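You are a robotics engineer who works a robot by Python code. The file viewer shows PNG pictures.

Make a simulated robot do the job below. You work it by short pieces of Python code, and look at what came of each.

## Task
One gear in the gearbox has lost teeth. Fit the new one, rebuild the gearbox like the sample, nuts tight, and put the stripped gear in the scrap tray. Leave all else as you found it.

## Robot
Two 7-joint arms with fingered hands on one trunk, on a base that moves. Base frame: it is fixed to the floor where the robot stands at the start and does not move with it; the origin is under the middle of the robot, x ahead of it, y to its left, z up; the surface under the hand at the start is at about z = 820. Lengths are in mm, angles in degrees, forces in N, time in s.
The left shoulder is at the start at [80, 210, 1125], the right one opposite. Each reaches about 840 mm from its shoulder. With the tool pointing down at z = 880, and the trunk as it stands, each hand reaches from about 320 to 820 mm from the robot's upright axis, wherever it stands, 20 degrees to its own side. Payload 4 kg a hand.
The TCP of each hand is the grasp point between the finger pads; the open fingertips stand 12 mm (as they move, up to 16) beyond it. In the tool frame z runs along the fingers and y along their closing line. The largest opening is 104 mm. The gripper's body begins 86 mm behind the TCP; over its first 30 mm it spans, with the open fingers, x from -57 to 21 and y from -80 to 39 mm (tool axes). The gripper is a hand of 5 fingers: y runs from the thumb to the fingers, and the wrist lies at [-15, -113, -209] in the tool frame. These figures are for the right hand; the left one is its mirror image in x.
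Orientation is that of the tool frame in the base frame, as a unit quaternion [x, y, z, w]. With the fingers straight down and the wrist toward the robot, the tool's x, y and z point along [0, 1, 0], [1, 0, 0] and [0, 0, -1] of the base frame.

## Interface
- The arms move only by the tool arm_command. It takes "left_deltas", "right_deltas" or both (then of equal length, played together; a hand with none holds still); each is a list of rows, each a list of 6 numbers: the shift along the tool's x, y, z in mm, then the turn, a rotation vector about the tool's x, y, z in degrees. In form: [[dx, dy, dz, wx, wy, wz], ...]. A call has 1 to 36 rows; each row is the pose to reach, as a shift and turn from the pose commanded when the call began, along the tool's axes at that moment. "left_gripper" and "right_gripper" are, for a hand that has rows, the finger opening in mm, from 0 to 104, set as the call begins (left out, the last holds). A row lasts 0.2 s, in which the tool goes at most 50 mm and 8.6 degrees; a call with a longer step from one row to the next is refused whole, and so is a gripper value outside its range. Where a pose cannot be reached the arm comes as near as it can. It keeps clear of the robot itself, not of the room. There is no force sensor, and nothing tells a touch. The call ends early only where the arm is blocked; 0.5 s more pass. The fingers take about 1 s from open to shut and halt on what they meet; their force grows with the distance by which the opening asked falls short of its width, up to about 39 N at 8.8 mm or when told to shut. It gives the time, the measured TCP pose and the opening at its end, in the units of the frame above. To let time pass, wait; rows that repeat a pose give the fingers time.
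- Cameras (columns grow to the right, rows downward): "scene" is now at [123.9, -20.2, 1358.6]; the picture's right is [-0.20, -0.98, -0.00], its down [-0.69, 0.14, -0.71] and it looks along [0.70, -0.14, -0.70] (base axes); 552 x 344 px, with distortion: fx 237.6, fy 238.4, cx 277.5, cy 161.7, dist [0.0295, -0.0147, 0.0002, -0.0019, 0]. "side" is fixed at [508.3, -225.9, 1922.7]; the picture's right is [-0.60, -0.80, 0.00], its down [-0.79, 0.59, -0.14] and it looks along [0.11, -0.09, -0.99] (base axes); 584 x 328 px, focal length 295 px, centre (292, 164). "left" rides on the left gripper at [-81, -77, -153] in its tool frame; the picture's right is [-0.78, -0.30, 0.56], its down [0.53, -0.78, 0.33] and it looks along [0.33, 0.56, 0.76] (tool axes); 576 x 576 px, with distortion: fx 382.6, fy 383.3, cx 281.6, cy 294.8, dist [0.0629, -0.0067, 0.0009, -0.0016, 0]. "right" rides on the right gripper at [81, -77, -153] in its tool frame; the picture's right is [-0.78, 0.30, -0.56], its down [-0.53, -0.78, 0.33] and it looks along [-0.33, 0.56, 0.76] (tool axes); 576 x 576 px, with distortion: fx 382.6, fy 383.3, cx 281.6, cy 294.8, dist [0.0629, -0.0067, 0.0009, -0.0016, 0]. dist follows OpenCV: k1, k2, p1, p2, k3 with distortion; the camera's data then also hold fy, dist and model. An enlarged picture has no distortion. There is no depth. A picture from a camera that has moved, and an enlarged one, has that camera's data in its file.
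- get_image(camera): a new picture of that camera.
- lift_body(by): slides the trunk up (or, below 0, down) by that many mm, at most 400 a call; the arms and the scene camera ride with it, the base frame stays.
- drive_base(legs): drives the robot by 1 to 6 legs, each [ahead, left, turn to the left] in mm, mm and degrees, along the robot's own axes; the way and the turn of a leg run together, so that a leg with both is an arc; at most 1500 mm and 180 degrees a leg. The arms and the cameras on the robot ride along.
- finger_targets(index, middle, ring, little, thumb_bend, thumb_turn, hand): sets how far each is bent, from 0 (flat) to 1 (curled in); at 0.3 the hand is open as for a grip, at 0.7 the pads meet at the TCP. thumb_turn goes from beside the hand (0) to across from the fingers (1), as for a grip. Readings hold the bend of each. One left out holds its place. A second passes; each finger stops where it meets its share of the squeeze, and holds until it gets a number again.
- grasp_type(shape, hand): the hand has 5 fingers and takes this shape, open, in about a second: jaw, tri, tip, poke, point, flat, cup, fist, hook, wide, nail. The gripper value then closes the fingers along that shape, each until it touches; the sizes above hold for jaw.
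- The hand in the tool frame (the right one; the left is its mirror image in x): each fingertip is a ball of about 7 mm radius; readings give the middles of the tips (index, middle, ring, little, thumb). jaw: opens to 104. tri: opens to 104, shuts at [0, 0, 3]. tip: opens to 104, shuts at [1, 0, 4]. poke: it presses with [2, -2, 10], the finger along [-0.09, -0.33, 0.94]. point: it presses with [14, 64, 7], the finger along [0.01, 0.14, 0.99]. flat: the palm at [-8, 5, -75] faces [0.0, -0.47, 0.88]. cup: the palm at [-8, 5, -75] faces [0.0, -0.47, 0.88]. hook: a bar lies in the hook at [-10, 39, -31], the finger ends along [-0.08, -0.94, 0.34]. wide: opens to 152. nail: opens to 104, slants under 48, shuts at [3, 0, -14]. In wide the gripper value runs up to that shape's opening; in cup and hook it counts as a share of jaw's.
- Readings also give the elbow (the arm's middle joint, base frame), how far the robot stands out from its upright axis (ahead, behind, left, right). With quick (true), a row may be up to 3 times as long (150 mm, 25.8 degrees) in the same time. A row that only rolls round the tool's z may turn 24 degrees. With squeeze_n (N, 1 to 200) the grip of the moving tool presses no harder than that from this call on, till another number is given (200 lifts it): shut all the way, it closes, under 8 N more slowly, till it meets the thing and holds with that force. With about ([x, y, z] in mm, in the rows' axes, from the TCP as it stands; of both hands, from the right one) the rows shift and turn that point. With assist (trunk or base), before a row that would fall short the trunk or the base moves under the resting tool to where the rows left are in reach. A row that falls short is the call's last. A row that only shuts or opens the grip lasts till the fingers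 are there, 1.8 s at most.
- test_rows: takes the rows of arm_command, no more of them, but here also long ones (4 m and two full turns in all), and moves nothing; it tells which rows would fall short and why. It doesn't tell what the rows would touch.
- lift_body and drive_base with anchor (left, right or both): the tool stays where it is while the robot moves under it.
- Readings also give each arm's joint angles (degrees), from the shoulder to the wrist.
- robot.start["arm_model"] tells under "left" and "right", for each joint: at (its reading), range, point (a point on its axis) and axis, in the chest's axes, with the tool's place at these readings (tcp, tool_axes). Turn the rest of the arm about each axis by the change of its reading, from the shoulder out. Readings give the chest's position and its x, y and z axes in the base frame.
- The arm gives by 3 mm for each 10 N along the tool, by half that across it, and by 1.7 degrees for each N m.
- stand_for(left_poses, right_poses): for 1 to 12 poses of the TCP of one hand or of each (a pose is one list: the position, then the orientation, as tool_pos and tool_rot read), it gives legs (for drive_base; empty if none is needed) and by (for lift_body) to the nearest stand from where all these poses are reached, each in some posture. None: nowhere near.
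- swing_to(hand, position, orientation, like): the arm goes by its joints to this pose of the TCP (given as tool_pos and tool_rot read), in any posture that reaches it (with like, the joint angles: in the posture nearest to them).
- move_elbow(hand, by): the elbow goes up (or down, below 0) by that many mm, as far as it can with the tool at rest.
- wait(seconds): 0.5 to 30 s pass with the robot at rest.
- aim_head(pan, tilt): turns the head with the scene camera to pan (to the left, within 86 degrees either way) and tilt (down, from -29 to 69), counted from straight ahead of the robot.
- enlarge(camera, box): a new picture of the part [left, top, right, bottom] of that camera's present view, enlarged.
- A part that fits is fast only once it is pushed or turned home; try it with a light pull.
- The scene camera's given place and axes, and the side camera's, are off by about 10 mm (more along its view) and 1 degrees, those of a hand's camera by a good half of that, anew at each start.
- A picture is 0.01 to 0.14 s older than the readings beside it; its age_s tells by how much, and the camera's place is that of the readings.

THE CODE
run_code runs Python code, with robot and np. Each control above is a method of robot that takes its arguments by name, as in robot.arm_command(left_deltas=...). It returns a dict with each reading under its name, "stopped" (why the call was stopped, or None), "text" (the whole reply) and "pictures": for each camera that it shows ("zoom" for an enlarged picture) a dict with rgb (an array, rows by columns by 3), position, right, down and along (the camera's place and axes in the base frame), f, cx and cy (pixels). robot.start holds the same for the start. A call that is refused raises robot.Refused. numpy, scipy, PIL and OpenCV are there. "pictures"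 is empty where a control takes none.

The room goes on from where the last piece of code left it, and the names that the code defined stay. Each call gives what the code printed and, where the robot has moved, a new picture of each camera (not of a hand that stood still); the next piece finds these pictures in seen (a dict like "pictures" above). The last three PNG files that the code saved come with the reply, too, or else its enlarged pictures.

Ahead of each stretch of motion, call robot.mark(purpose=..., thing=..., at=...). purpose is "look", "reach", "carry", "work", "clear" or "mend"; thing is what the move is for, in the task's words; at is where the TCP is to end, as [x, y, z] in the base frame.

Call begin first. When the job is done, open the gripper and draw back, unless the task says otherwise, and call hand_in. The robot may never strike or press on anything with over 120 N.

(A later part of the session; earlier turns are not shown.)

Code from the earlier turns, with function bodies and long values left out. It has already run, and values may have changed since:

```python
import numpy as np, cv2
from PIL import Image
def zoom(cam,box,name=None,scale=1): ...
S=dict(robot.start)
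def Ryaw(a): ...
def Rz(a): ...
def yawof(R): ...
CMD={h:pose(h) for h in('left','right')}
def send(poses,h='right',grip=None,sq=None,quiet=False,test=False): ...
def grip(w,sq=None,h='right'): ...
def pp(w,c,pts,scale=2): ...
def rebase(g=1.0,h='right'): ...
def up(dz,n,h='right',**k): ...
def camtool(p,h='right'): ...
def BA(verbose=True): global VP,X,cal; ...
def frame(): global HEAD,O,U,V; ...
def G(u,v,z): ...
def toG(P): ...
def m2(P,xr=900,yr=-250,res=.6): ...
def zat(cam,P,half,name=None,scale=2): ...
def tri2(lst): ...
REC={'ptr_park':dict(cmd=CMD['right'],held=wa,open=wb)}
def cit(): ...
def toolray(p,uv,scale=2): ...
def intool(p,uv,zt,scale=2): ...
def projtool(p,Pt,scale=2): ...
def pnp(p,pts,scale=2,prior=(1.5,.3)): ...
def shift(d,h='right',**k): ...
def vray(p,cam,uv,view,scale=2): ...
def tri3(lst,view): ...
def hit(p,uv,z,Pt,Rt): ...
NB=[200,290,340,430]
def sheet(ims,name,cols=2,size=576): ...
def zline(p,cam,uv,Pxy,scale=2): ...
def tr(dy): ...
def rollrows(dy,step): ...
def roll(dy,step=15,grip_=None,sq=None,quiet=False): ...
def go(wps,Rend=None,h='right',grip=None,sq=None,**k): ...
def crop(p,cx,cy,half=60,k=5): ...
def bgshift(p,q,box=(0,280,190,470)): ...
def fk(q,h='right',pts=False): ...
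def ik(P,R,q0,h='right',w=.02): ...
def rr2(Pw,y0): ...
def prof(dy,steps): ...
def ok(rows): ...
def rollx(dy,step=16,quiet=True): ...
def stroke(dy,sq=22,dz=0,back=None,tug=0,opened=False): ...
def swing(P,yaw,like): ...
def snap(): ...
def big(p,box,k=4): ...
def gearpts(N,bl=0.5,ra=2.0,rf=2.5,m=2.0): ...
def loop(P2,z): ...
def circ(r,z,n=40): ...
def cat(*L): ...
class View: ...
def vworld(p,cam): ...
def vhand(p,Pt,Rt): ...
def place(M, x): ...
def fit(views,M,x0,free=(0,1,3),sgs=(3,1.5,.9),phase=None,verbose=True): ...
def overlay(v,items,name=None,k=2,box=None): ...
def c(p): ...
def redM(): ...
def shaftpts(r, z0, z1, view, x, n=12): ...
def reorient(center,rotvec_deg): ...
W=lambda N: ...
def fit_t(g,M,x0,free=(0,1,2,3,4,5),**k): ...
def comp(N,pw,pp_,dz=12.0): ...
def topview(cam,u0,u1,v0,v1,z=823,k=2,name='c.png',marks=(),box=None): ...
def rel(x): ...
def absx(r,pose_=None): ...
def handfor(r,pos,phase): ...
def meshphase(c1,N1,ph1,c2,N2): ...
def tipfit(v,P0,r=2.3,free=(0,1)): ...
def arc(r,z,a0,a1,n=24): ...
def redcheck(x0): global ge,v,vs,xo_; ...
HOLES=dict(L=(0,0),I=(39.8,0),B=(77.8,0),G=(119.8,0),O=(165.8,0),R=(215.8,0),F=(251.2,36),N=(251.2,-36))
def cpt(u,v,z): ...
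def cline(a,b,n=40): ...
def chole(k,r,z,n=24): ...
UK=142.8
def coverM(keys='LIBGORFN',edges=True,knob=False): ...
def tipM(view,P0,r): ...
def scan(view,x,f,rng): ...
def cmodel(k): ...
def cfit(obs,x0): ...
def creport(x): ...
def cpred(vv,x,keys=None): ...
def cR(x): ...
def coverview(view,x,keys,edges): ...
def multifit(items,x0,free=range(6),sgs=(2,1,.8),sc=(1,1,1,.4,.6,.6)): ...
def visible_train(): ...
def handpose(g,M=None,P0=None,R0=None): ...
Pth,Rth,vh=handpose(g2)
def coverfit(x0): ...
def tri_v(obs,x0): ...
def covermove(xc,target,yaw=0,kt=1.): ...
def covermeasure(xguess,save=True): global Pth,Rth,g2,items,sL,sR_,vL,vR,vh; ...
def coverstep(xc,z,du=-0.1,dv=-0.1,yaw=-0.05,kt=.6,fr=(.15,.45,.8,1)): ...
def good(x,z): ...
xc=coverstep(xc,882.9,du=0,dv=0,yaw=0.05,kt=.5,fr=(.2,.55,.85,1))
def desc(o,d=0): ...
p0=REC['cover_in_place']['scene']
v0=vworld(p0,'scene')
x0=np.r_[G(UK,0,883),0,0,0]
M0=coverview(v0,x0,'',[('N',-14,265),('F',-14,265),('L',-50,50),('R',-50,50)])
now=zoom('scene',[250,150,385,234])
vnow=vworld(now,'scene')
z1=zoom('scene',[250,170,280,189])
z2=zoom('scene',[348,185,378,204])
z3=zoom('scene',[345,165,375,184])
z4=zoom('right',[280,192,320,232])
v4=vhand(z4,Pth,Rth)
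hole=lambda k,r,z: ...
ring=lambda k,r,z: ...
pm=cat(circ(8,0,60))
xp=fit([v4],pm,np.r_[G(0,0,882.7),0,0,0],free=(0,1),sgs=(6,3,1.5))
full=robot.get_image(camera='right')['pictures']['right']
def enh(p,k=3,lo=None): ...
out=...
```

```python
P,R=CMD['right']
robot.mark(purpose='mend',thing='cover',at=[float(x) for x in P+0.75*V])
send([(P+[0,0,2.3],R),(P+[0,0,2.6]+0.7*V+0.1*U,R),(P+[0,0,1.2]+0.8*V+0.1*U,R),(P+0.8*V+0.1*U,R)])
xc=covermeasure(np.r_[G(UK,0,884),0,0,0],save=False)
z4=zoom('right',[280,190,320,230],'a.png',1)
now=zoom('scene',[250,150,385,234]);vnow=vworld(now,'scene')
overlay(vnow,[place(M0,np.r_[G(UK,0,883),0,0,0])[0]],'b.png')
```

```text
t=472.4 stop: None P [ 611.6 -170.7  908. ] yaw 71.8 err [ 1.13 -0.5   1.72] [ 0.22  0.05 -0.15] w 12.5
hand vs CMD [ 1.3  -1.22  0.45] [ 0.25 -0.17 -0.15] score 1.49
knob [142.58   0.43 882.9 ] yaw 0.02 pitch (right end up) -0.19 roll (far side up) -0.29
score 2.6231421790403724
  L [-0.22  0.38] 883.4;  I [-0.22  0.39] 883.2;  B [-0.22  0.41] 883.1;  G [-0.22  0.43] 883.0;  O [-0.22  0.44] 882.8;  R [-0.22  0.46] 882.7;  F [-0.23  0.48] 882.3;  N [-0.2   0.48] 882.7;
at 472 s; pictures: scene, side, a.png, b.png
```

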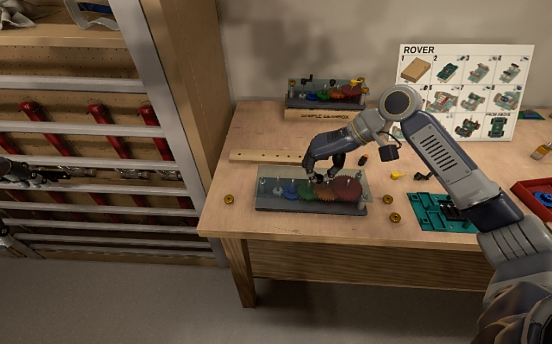

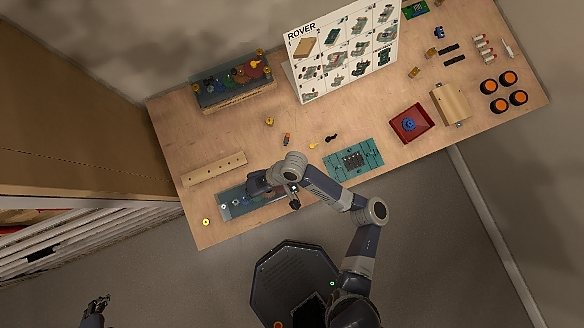

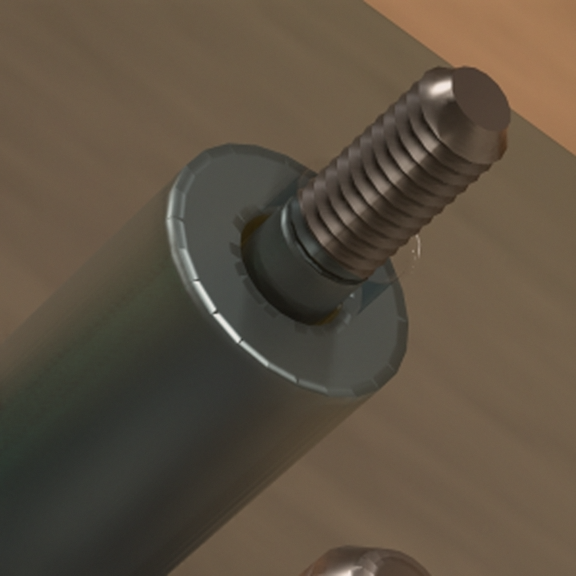

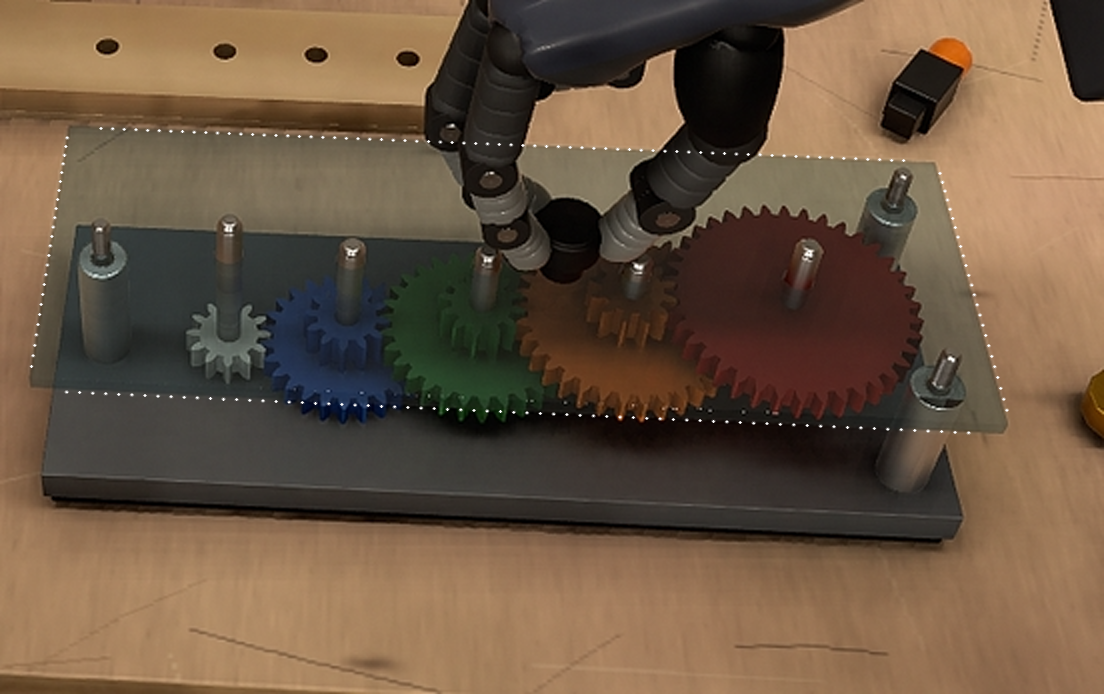

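```python
P,R=CMD['right']
robot.mark(purpose='clear',thing='cover',at=[float(x) for x in P+[0,0,25]])
send([(P+[0,0,0.5],R)],grip=30,quiet=True)
z4=zoom('right',[280,190,320,230],'c.png',1)
Pn,Rn=REC['nutL_park']['cmd']
t2=np.array([Pn[0],Pn[1],858.])
robot.mark(purpose='reach',thing='left nut',at=[float(x) for x in Pn])
go([[P[0],P[1],935],[t2[0],t2[1],930],t2],30,grip=38,v0=6,acc=10,rnd=22,rs=(.1,.8))
print(S['right_elbow'],S['right_joint angles'],S['chest position'])
ge=zoom('right',NB,'a.png',2)
now=zoom('scene',[250,150,385,234]);vnow=vworld(now,'scene')
overlay(vnow,[place(M0,np.r_[G(UK,0,883),0,0,0])[0]],'b.png')
```

```text
t=476.6 stop: None P [646.2  59.4 859.3] yaw 30.1 err [ 1.43 -1.4   1.3 ] [-0.1   0.06  0.1 ] w 38.8
[453.6, -288.8, 1008.2] [18.5, 69.8, -78.9, 89.3, 46.8, -70.5, 38.7] [119.6, 31.0, 1118.2]
at 477 s; pictures: scene, right, side, c.png, a.png, b.png
```

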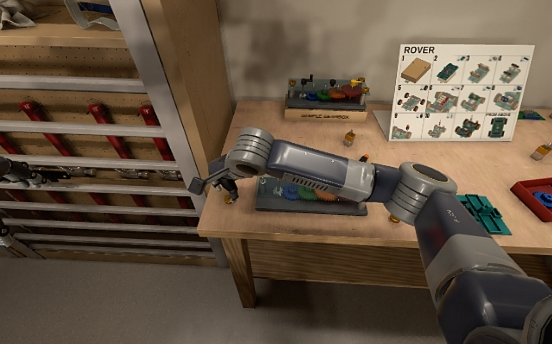

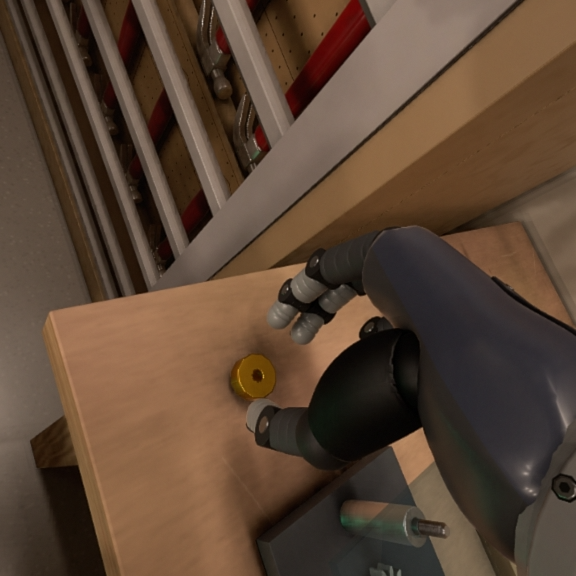

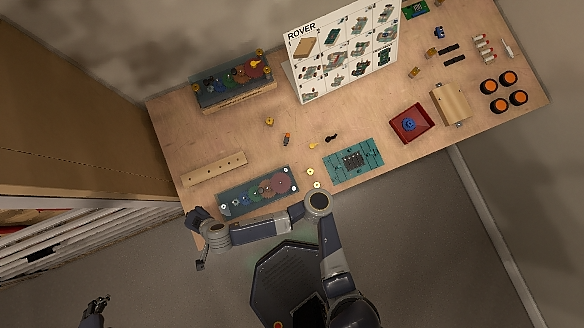

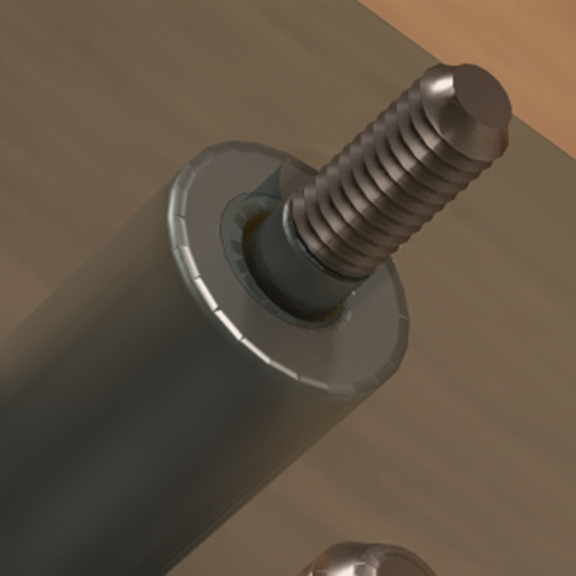

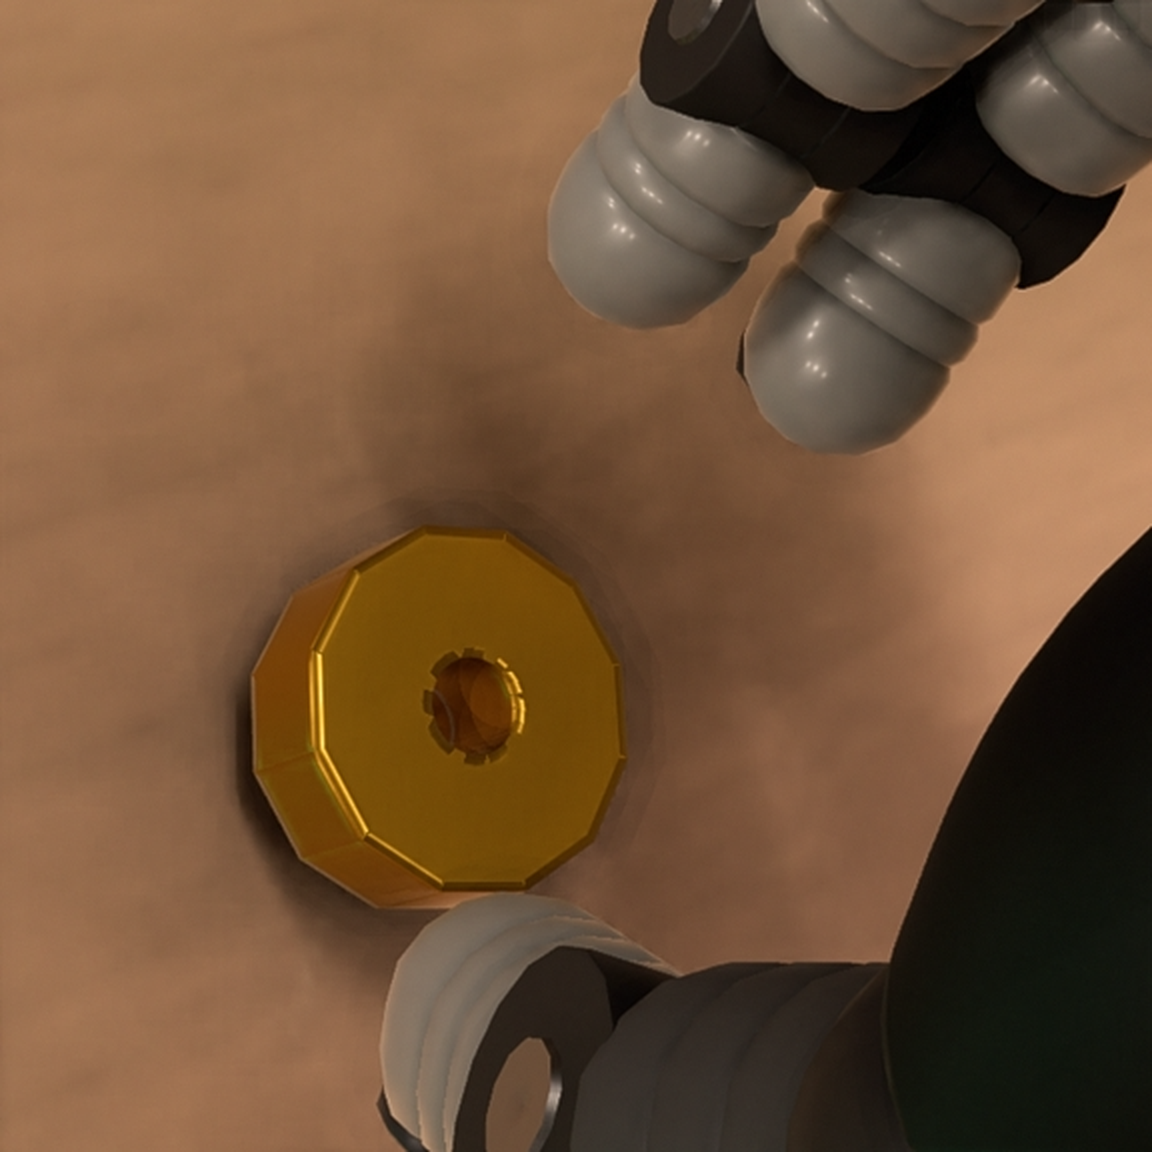

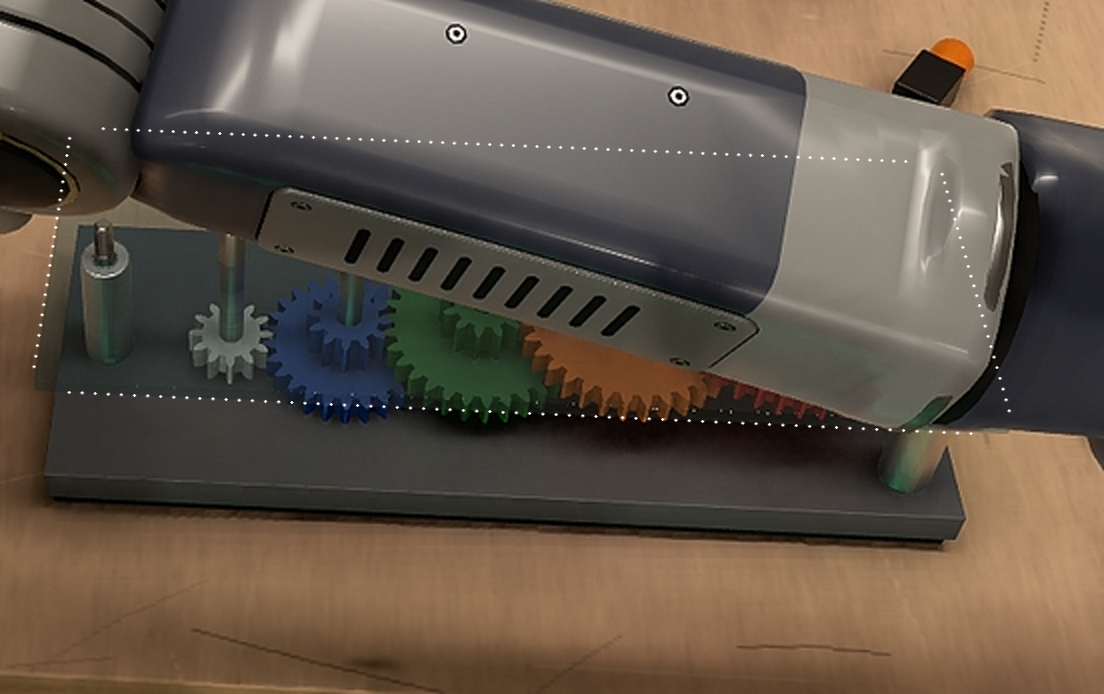

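```python
def poly(R_,z,n=5):
    a=np.radians(np.arange(13)*30+15);C=np.c_[R_*np.cos(a),R_*np.sin(a)];P=[];T=[]
    for i in range(12):
        d=C[i+1]-C[i]
        for t in np.linspace(.12,.88,n): P.append([*(C[i]+t*d),z]);T.append([*(d/np.linalg.norm(d)),0])
    return np.array(P),np.array(T)
def nutM(x0,view,R_=12.0,H=13.):
    # origin: middle of the top face; phase 0: a flat faces +x
    top=poly(R_,-0.55);inner=poly(R_-.55,0);bot=poly(R_,-H+.55)
    C=Rz(x0[3]).T@(view.P-x0[:3]);c=C[:2]/np.linalg.norm(C[:2])
    m=(bot[0][:,:2]@c)>4;m2=(top[0][:,:2]@c)<-2
    return cat((top[0][m2],top[1][m2]),inner,(bot[0][m],bot[1][m]),circ(3.3,0,16))
Pt,Rt=CMD['right'];v=vhand(ge,Pt+[0,-.8,0],Rt)
x0=np.r_[Pt+[0,-.8,0]+Rt@intool(ge,(474,706),25),0,0,0];x0[2]=Pt[2]-25
best=[]
for ph in(0,7.5,15,22.5):
    x0[3]=ph;M=cat(poly(11.45,0),circ(3.3,0,16));y=fit([v],M,x0,free=(0,1,2,3),sgs=(4,2,1),verbose=False);best.append((v.score(*place(M,y),1),y))
y=max(best,key=lambda t:t[0])[1];print(y,[b[0] for b in best])
for R_ in(11.8,12,12.2,12.4):
  for H in(10,11,12,13):
    M=nutM(y,v,R_,H);yy=fit([v],M,y,free=(0,1,2,3),sgs=(2,1),verbose=False);print(R_,H,round(v.score(*place(M,yy),1),3),yy[:4],end=' | ')
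  print()
overlay(v,[place(nutM(y,v),y)[0]],'a.png')
```

```text
[635.64  62.41 849.65 -34.99   0.     0.  ] [np.float64(2.0888446683702986), np.float64(2.203872212686203), np.float64(2.1131020274455694), np.float64(2.152924528830139)]
11.8 10 1.931 [635.44  62.78 849.97 -35.12] | 11.8 11 1.932 [635.13  62.77 850.57 -34.91] | 11.8 12 1.928 [635.58  62.7  849.74 -34.5 ] | 11.8 13 1.897 [635.64  62.7  849.65 -35.11] | 
12 10 1.904 [634.7   62.71 850.61 -33.92] | 12 11 1.934 [635.96  62.32 848.8  -34.52] | 12 12 1.951 [636.83  62.15 847.53 -34.38] | 12 13 1.906 [636.85  62.15 847.51 -34.45] | 
12.2 10 1.873 [635.19  62.82 849.81 -34.56] | 12.2 11 1.937 [636.83  62.21 847.4  -34.09] | 12.2 12 1.903 [637.11  62.26 847.01 -34.02] | 12.2 13 1.841 [636.78  62.07 847.28 -34.52] | 
12.4 10 1.85 [636.1   62.55 848.14 -35.47] | 12.4 11 1.813 [636.21  62.5  847.98 -34.51] | 12.4 12 1.782 [636.03  62.57 848.24 -35.49] | 12.4 13 1.758 [636.1   62.57 848.14 -35.4 ] |
at 477 s; pictures: a.png
```

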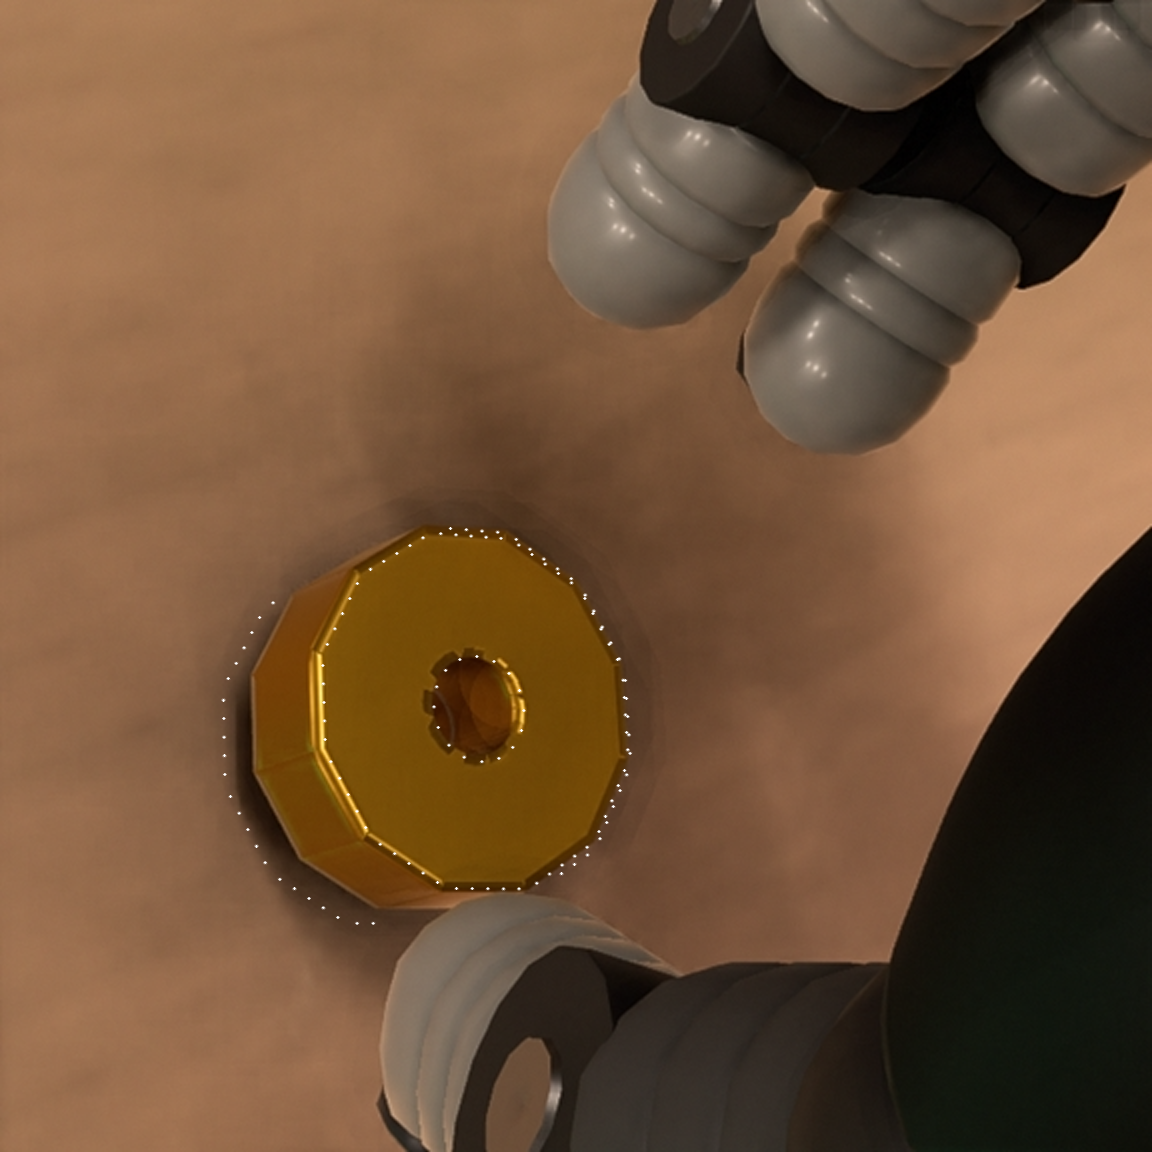

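```python
s1=zat('scene',[645,61,835],12,'b.png');vs=vworld(s1,'scene')
s2=zat('scene',G(336,-28,830),16,'c.png')
for z in(832,833,834,835,836):
    x0=np.r_[Pt+[0,-.8,0]+Rt@intool(ge,(474,706),Pt[2]-z),-34.7,0,0]
    sc_=(Pt[2]+153-z)/(Pt[2]+153-849.65);print(z,x0[:3],'R',11.45*sc_+.55,(vs.proj(x0[None,:3])[0]+.5)*2-.5)
```

```text
832 [646.23  59.48 832.  ] R 13.252510071273626 [589.44 374.18]
833 [645.61  59.66 833.  ] R 13.18154632785869 [586.13 373.23]
834 [645.    59.84 834.  ] R 13.110582584443755 [582.8  372.28]
835 [644.39  60.03 835.  ] R 13.039618841028817 [579.46 371.32]
836 [643.78  60.21 836.  ] R 12.968655097613881 [576.11 370.36]
at 477 s; pictures: b.png, c.png
```

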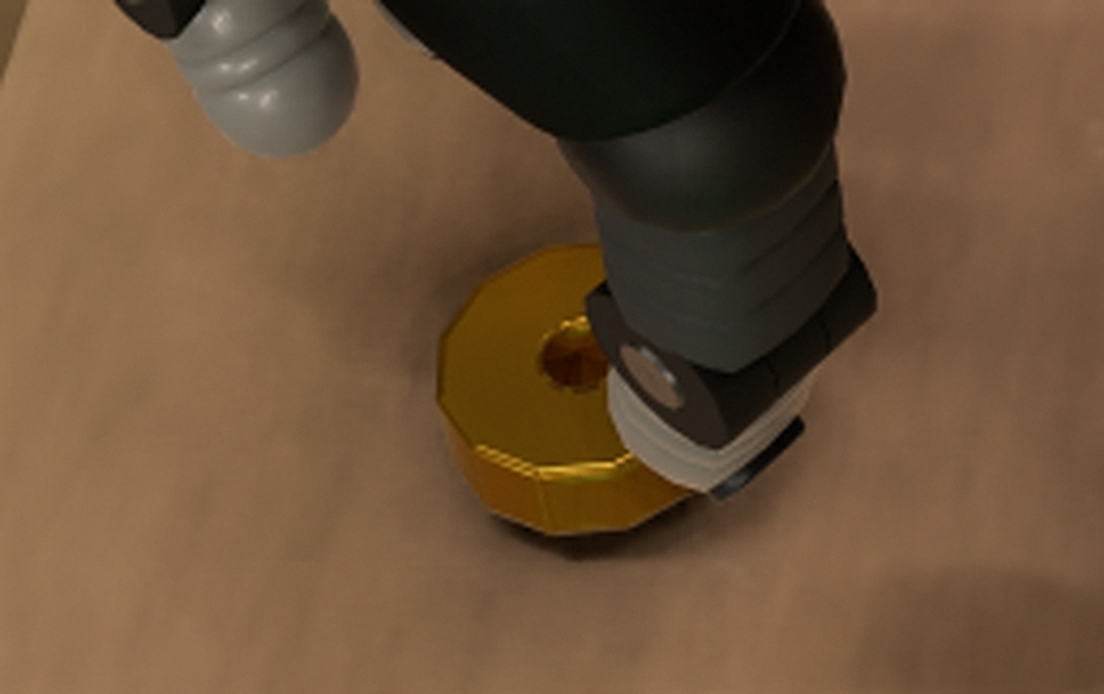

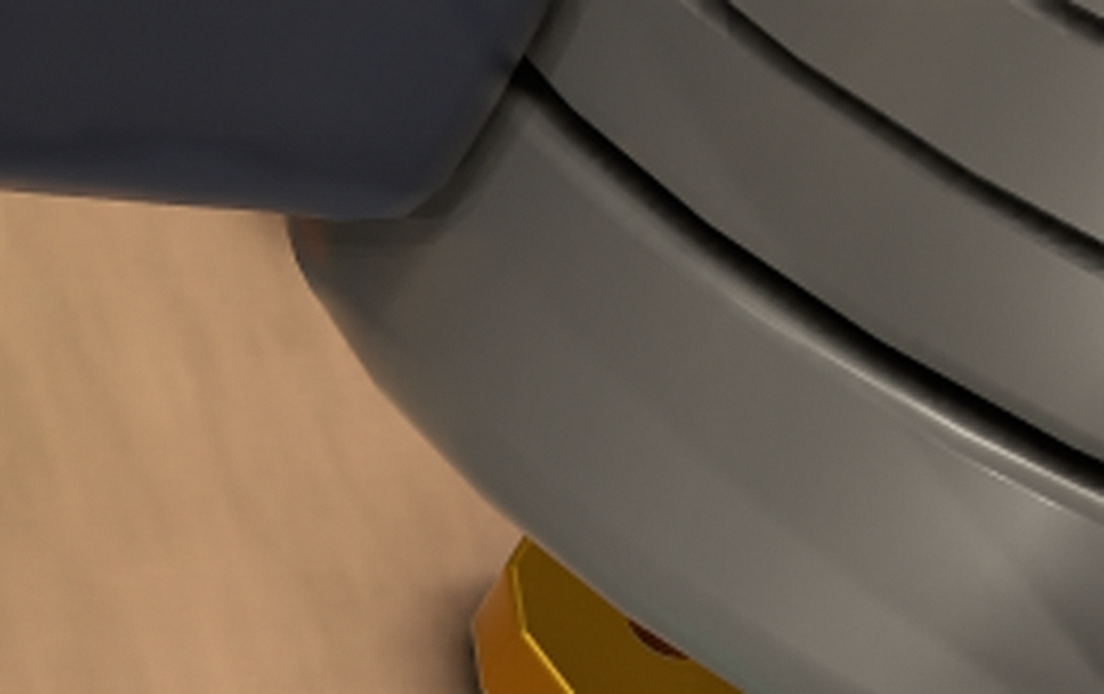

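```python
def nutM(x0,view,R_=13.0,H=10.):
    top=poly(R_,-0.6);inner=poly(R_-.6,0);bot=poly(R_,-H+.6)
    C=Rz(x0[3]).T@(view.P-x0[:3]);c=C[:2]/np.linalg.norm(C[:2])
    m=(bot[0][:,:2]@c)>5;m2=(top[0][:,:2]@c)<-2
    return cat((top[0][m2],top[1][m2]),inner,(bot[0][m],bot[1][m]),circ(3.45,0,16))
def nutfit(g,x0,free=(0,1,2,3),search=False,show=None):
    Pt,Rt=CMD['right'];v=vhand(g,Pt+[0,-.8,0],Rt);x0=np.array(x0,float)
    if search:
        bs=[]
        for ph in np.arange(0,30,5):
            y=x0.copy();y[3]+=ph;M=nutM(y,v);y=fit([v],M,y,free=(0,1,3),sgs=(4,2),verbose=False);bs.append((v.score(*place(M,y),1.5),y))
        x0=max(bs,key=lambda t:t[0])[1]
    M=nutM(x0,v);y=fit([v],M,x0,free=free,sgs=(2.5,1.2),verbose=False)
    fl=(y[3]-yawof(Rt)+15)%30-15
    print('  nut G',toG(y[:3]),'tool',rel(y)[0],'phase %.1f flat-vs-hand %.1f'%(y[3],fl),'tilt',y[4:],'score %.2f'%v.score(*place(M,y),1.2))
    if show: overlay(v,[place(M,y)[0]],show)
    return y
xn=nutfit(ge,[644.4,60,835,-34.7,0,0],show='c.png')
P,R=CMD['right'];YN=xn[3]+60
tgt=np.array([*xn[:2],xn[2]-0.7])+[0,.8,0]-Ryaw(YN)@np.array([0.3,1.2,0]);print(tgt,YN)
if abs(tgt[2]-834.3)>1: tgt[2]=834.3
go([tgt],YN,v0=6,v1=3,acc=7)
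grip(0,18)
g1=zoom('right',NB);x1=nutfit(g1,xn,free=range(6))
rn=rel(x1)
NL0=130.
Ph,Rh=handfor(rn,G(0,0,899.5+14+5),x1[3]+NL0-YN);print(Ph,yawof(Rh))
P,R=CMD['right']
robot.mark(purpose='carry',thing='left nut',at=[float(x) for x in Ph-[0,0,12]])
go([[P[0],P[1],926],[Ph[0],Ph[1],928],Ph],Rh,v0=5,acc=9,rnd=25,rs=(.05,.92),vmax=34)
print(S['right_elbow'],S['right_joint angles'],S['chest position'])
g2=zoom('right',NB);x2=nutfit(g2,absx(rn),free=range(6),show='a.png')
b=zat('scene',G(0,0,905),12,'b.png')
```

```text
nut G [-89.27 -23.97 833.48] tool [-0.55  0.63 24.52] phase -34.9 flat-vs-hand -4.9 tilt [0. 0.] score 2.17
[644.63  59.86 832.78] 25.137014273197153
t=478.2 stop: None P [645.8  59.  834.6] yaw 25.0 err [ 1.17 -0.86  0.3 ] [-0.22 -0.13 -0.13] w 38.8
t=479.9 stop: None P [645.8  59.1 834.7] yaw 25.0 err [ 1.17 -0.76  0.4 ] [-0.22 -0.13 -0.13] w 17.0
 tips [8.9, 15.2, 3.8] [-9.3, 12.9, 4.2] [0.3, -16.9, 1.6]
  nut G [-89.43 -24.54 833.85] tool [0.78 0.86 0.45] phase -35.2 flat-vs-hand -0.3 tilt [-1.3  -0.16] score 1.77
[648.01 -31.94 918.92] 129.9955179308965
t=483.6 stop: None P [651.6 -33.1 918.3] yaw 129.9 err [ 3.59 -1.16 -0.62] [ 0.16  0.   -0.12] w 16.2
[484.3, -256.1, 1065.0] [11.5, 81.7, -64.2, 42.4, 103.0, -107.3, -93.6] [119.3, 31.9, 1118.2]
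  nut G [ -0.48  -0.36 917.05] tool [0.57 1.43 1.9 ] phase 66.0 flat-vs-hand -4.0 tilt [-0.28 -6.74] score 2.03
at 484 s; pictures: scene, right, side, c.png, a.png, b.png
```

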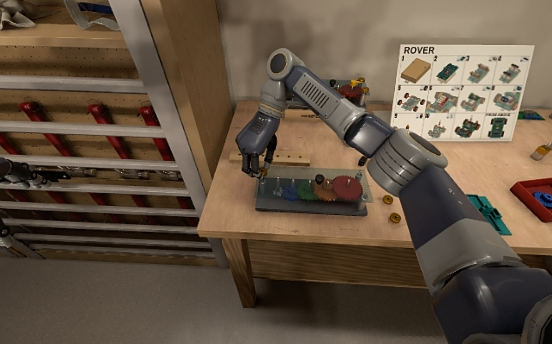

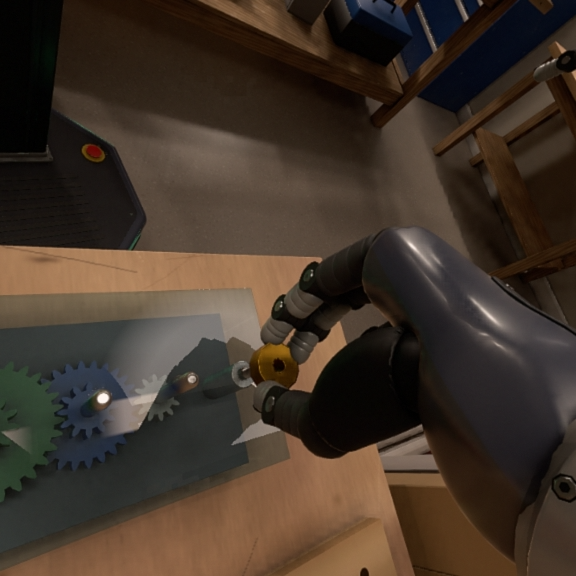

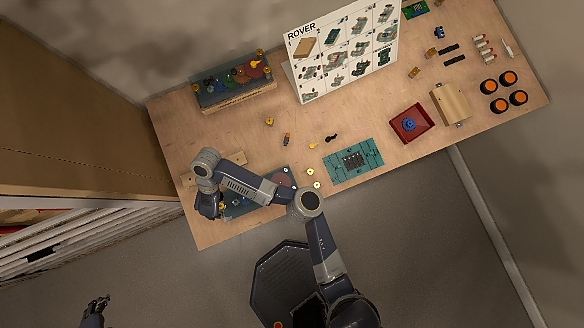

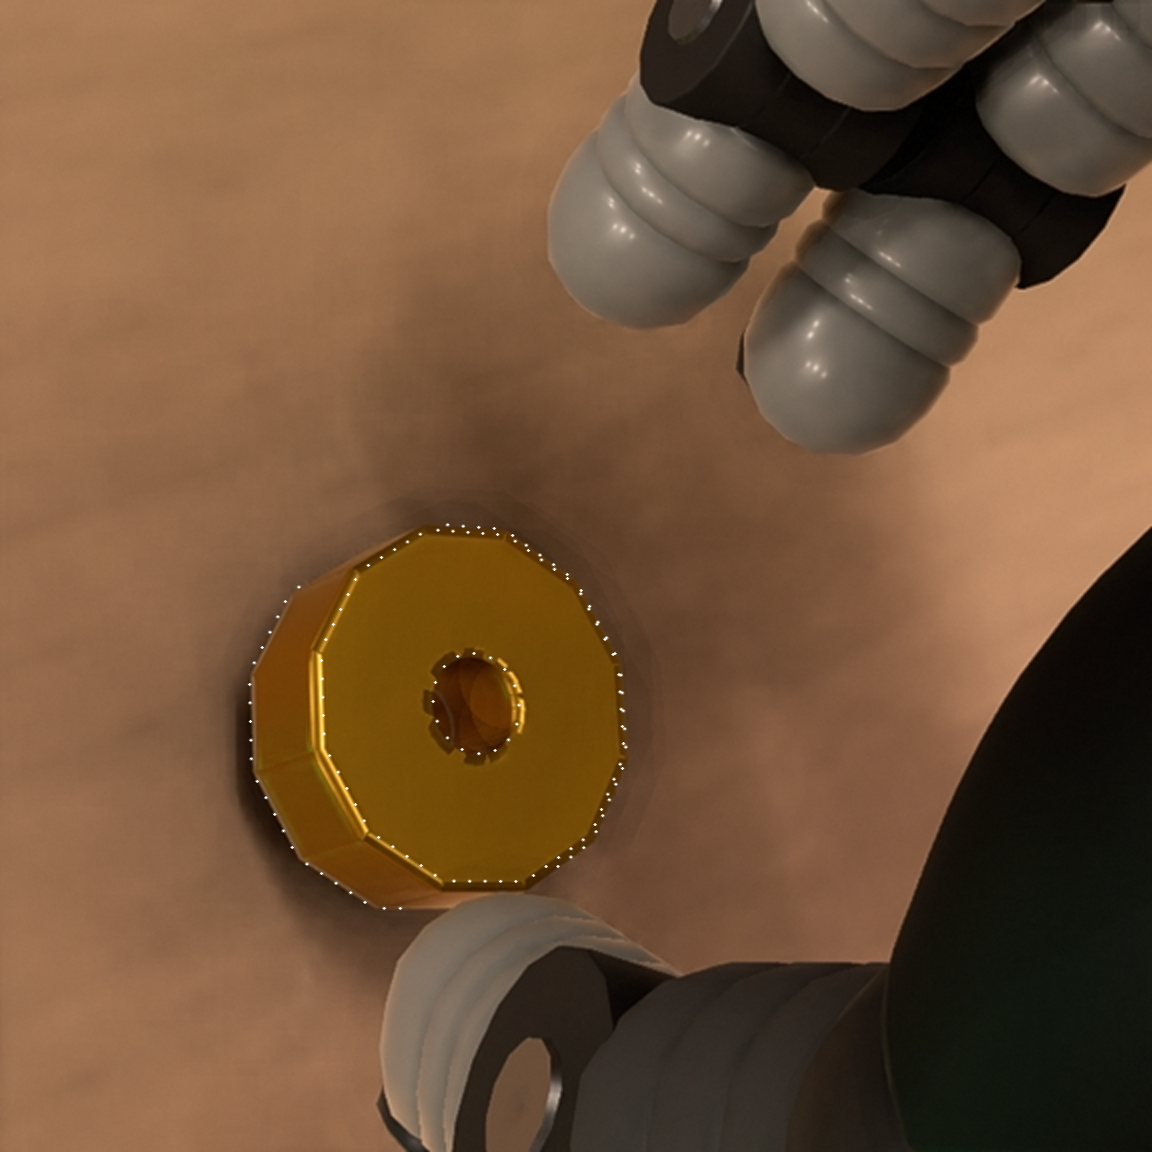

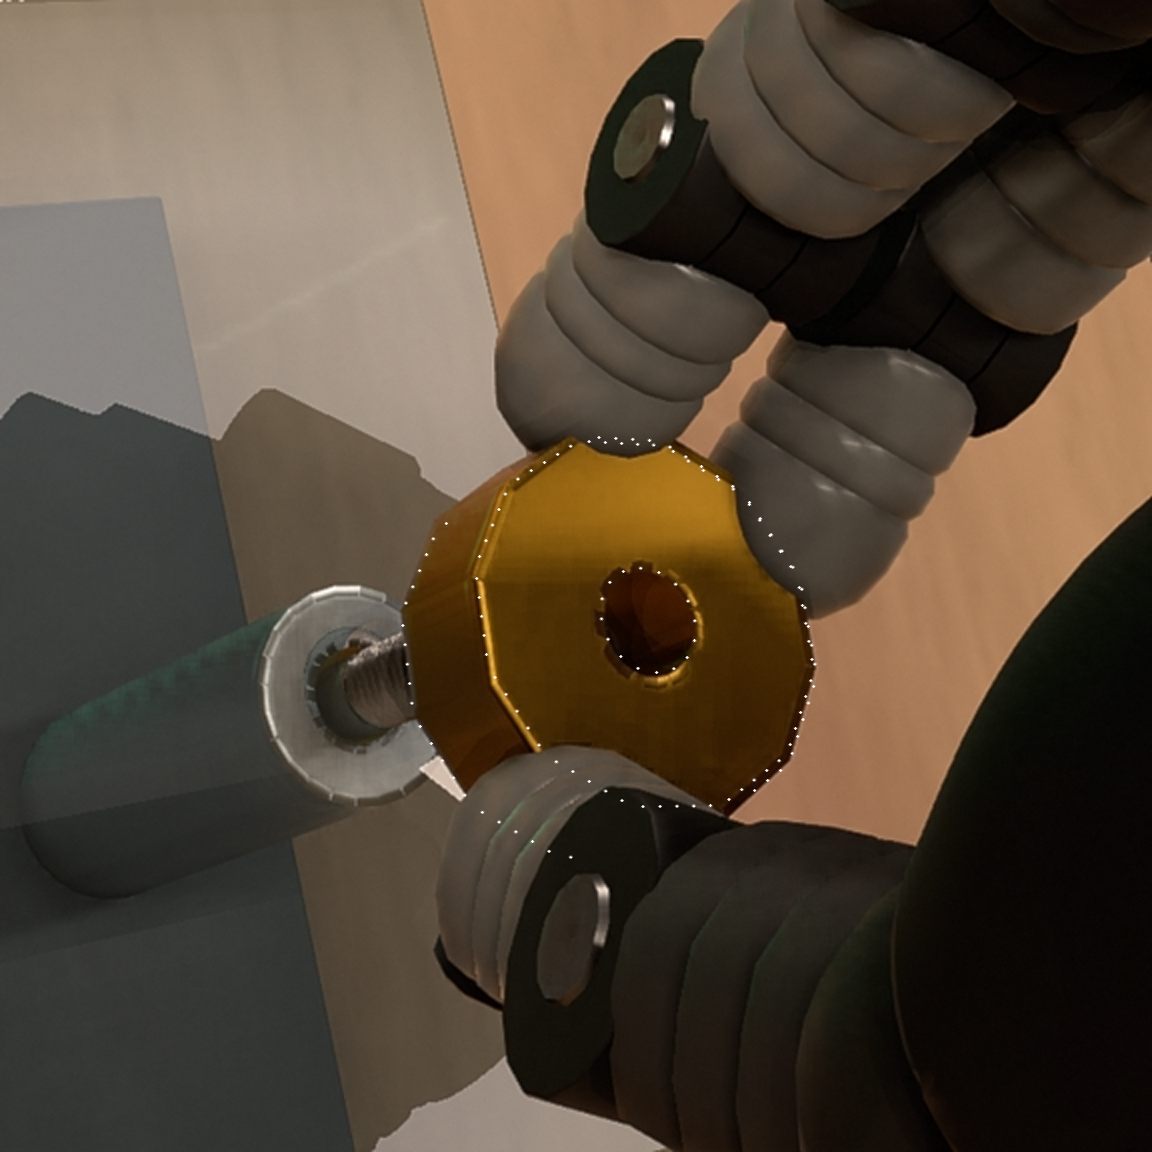

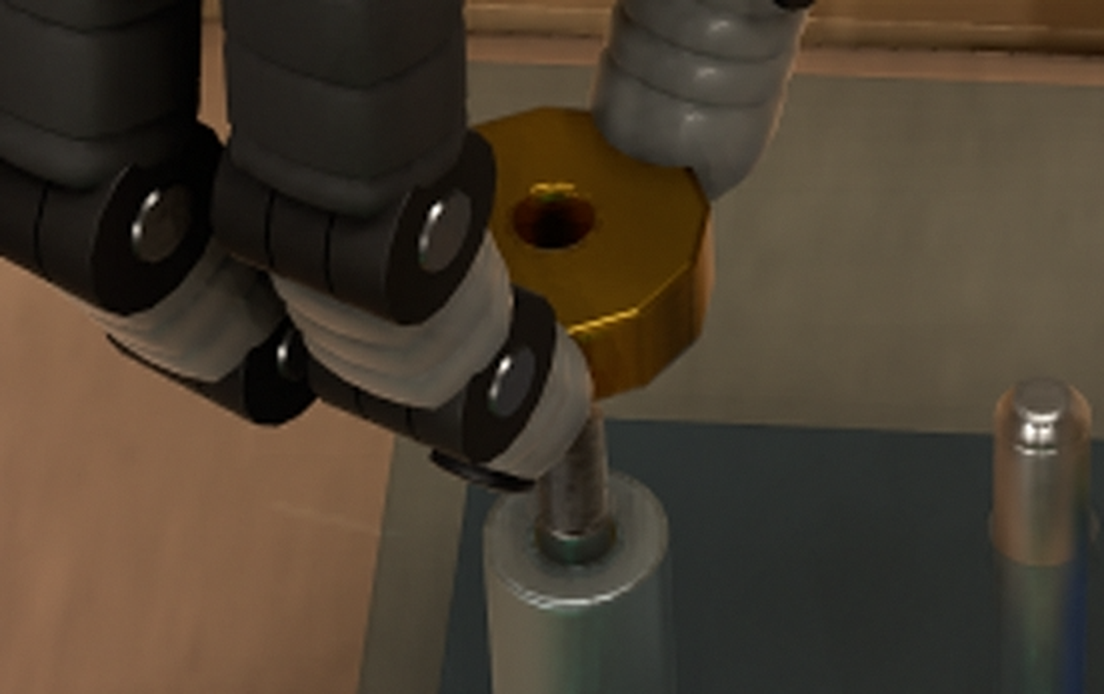

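```python
import inspect
print(CMD['right'][0],yawof(CMD['right'][1]),x2)
g=zoom('right',NB,'a.png',2)
s=zat('scene',G(0,0,905),20,'b.png',2)
w=zoom('right',[30,150,456,576],'c.png',2)
print(S['right_fingertips'],S['right_opening'] if 'right_opening' in S else [k for k in S])
```

```text
[648.01 -31.94 918.92] 129.9955179308965 [646.61 -32.03 917.05  66.01  -0.28  -6.74]
[[8.9, 15.2, 3.8], [-9.3, 12.9, 4.2], [-24.7, -4.1, -65.1], [-37.6, -4.6, -71.6], [0.3, -16.9, 1.6]] ['stopped', 'text', 'time_s', 'left_tool_pos', 'left_tool_rot', 'left_gripper_width', 'left_shape', 'left_bend', 'left_fingertips', 'left_joint angles', 'left_elbow', 'right_tool_pos', 'right_tool_rot', 'right_gripper_width', 'right_shape', 'right_bend', 'right_fingertips', 'right_joint angles', 'right_elbow', 'trunk travel left (down, up)', 'robot x, y, heading', 'stands out', 'chest position', 'chest axes', 'head pan, tilt', 'pictures', 'arm_model', "right joints allow a turn about the tool's z of", "left joints allow a turn about the tool's z of"]
at 484 s; pictures: a.png, b.png, c.png
```

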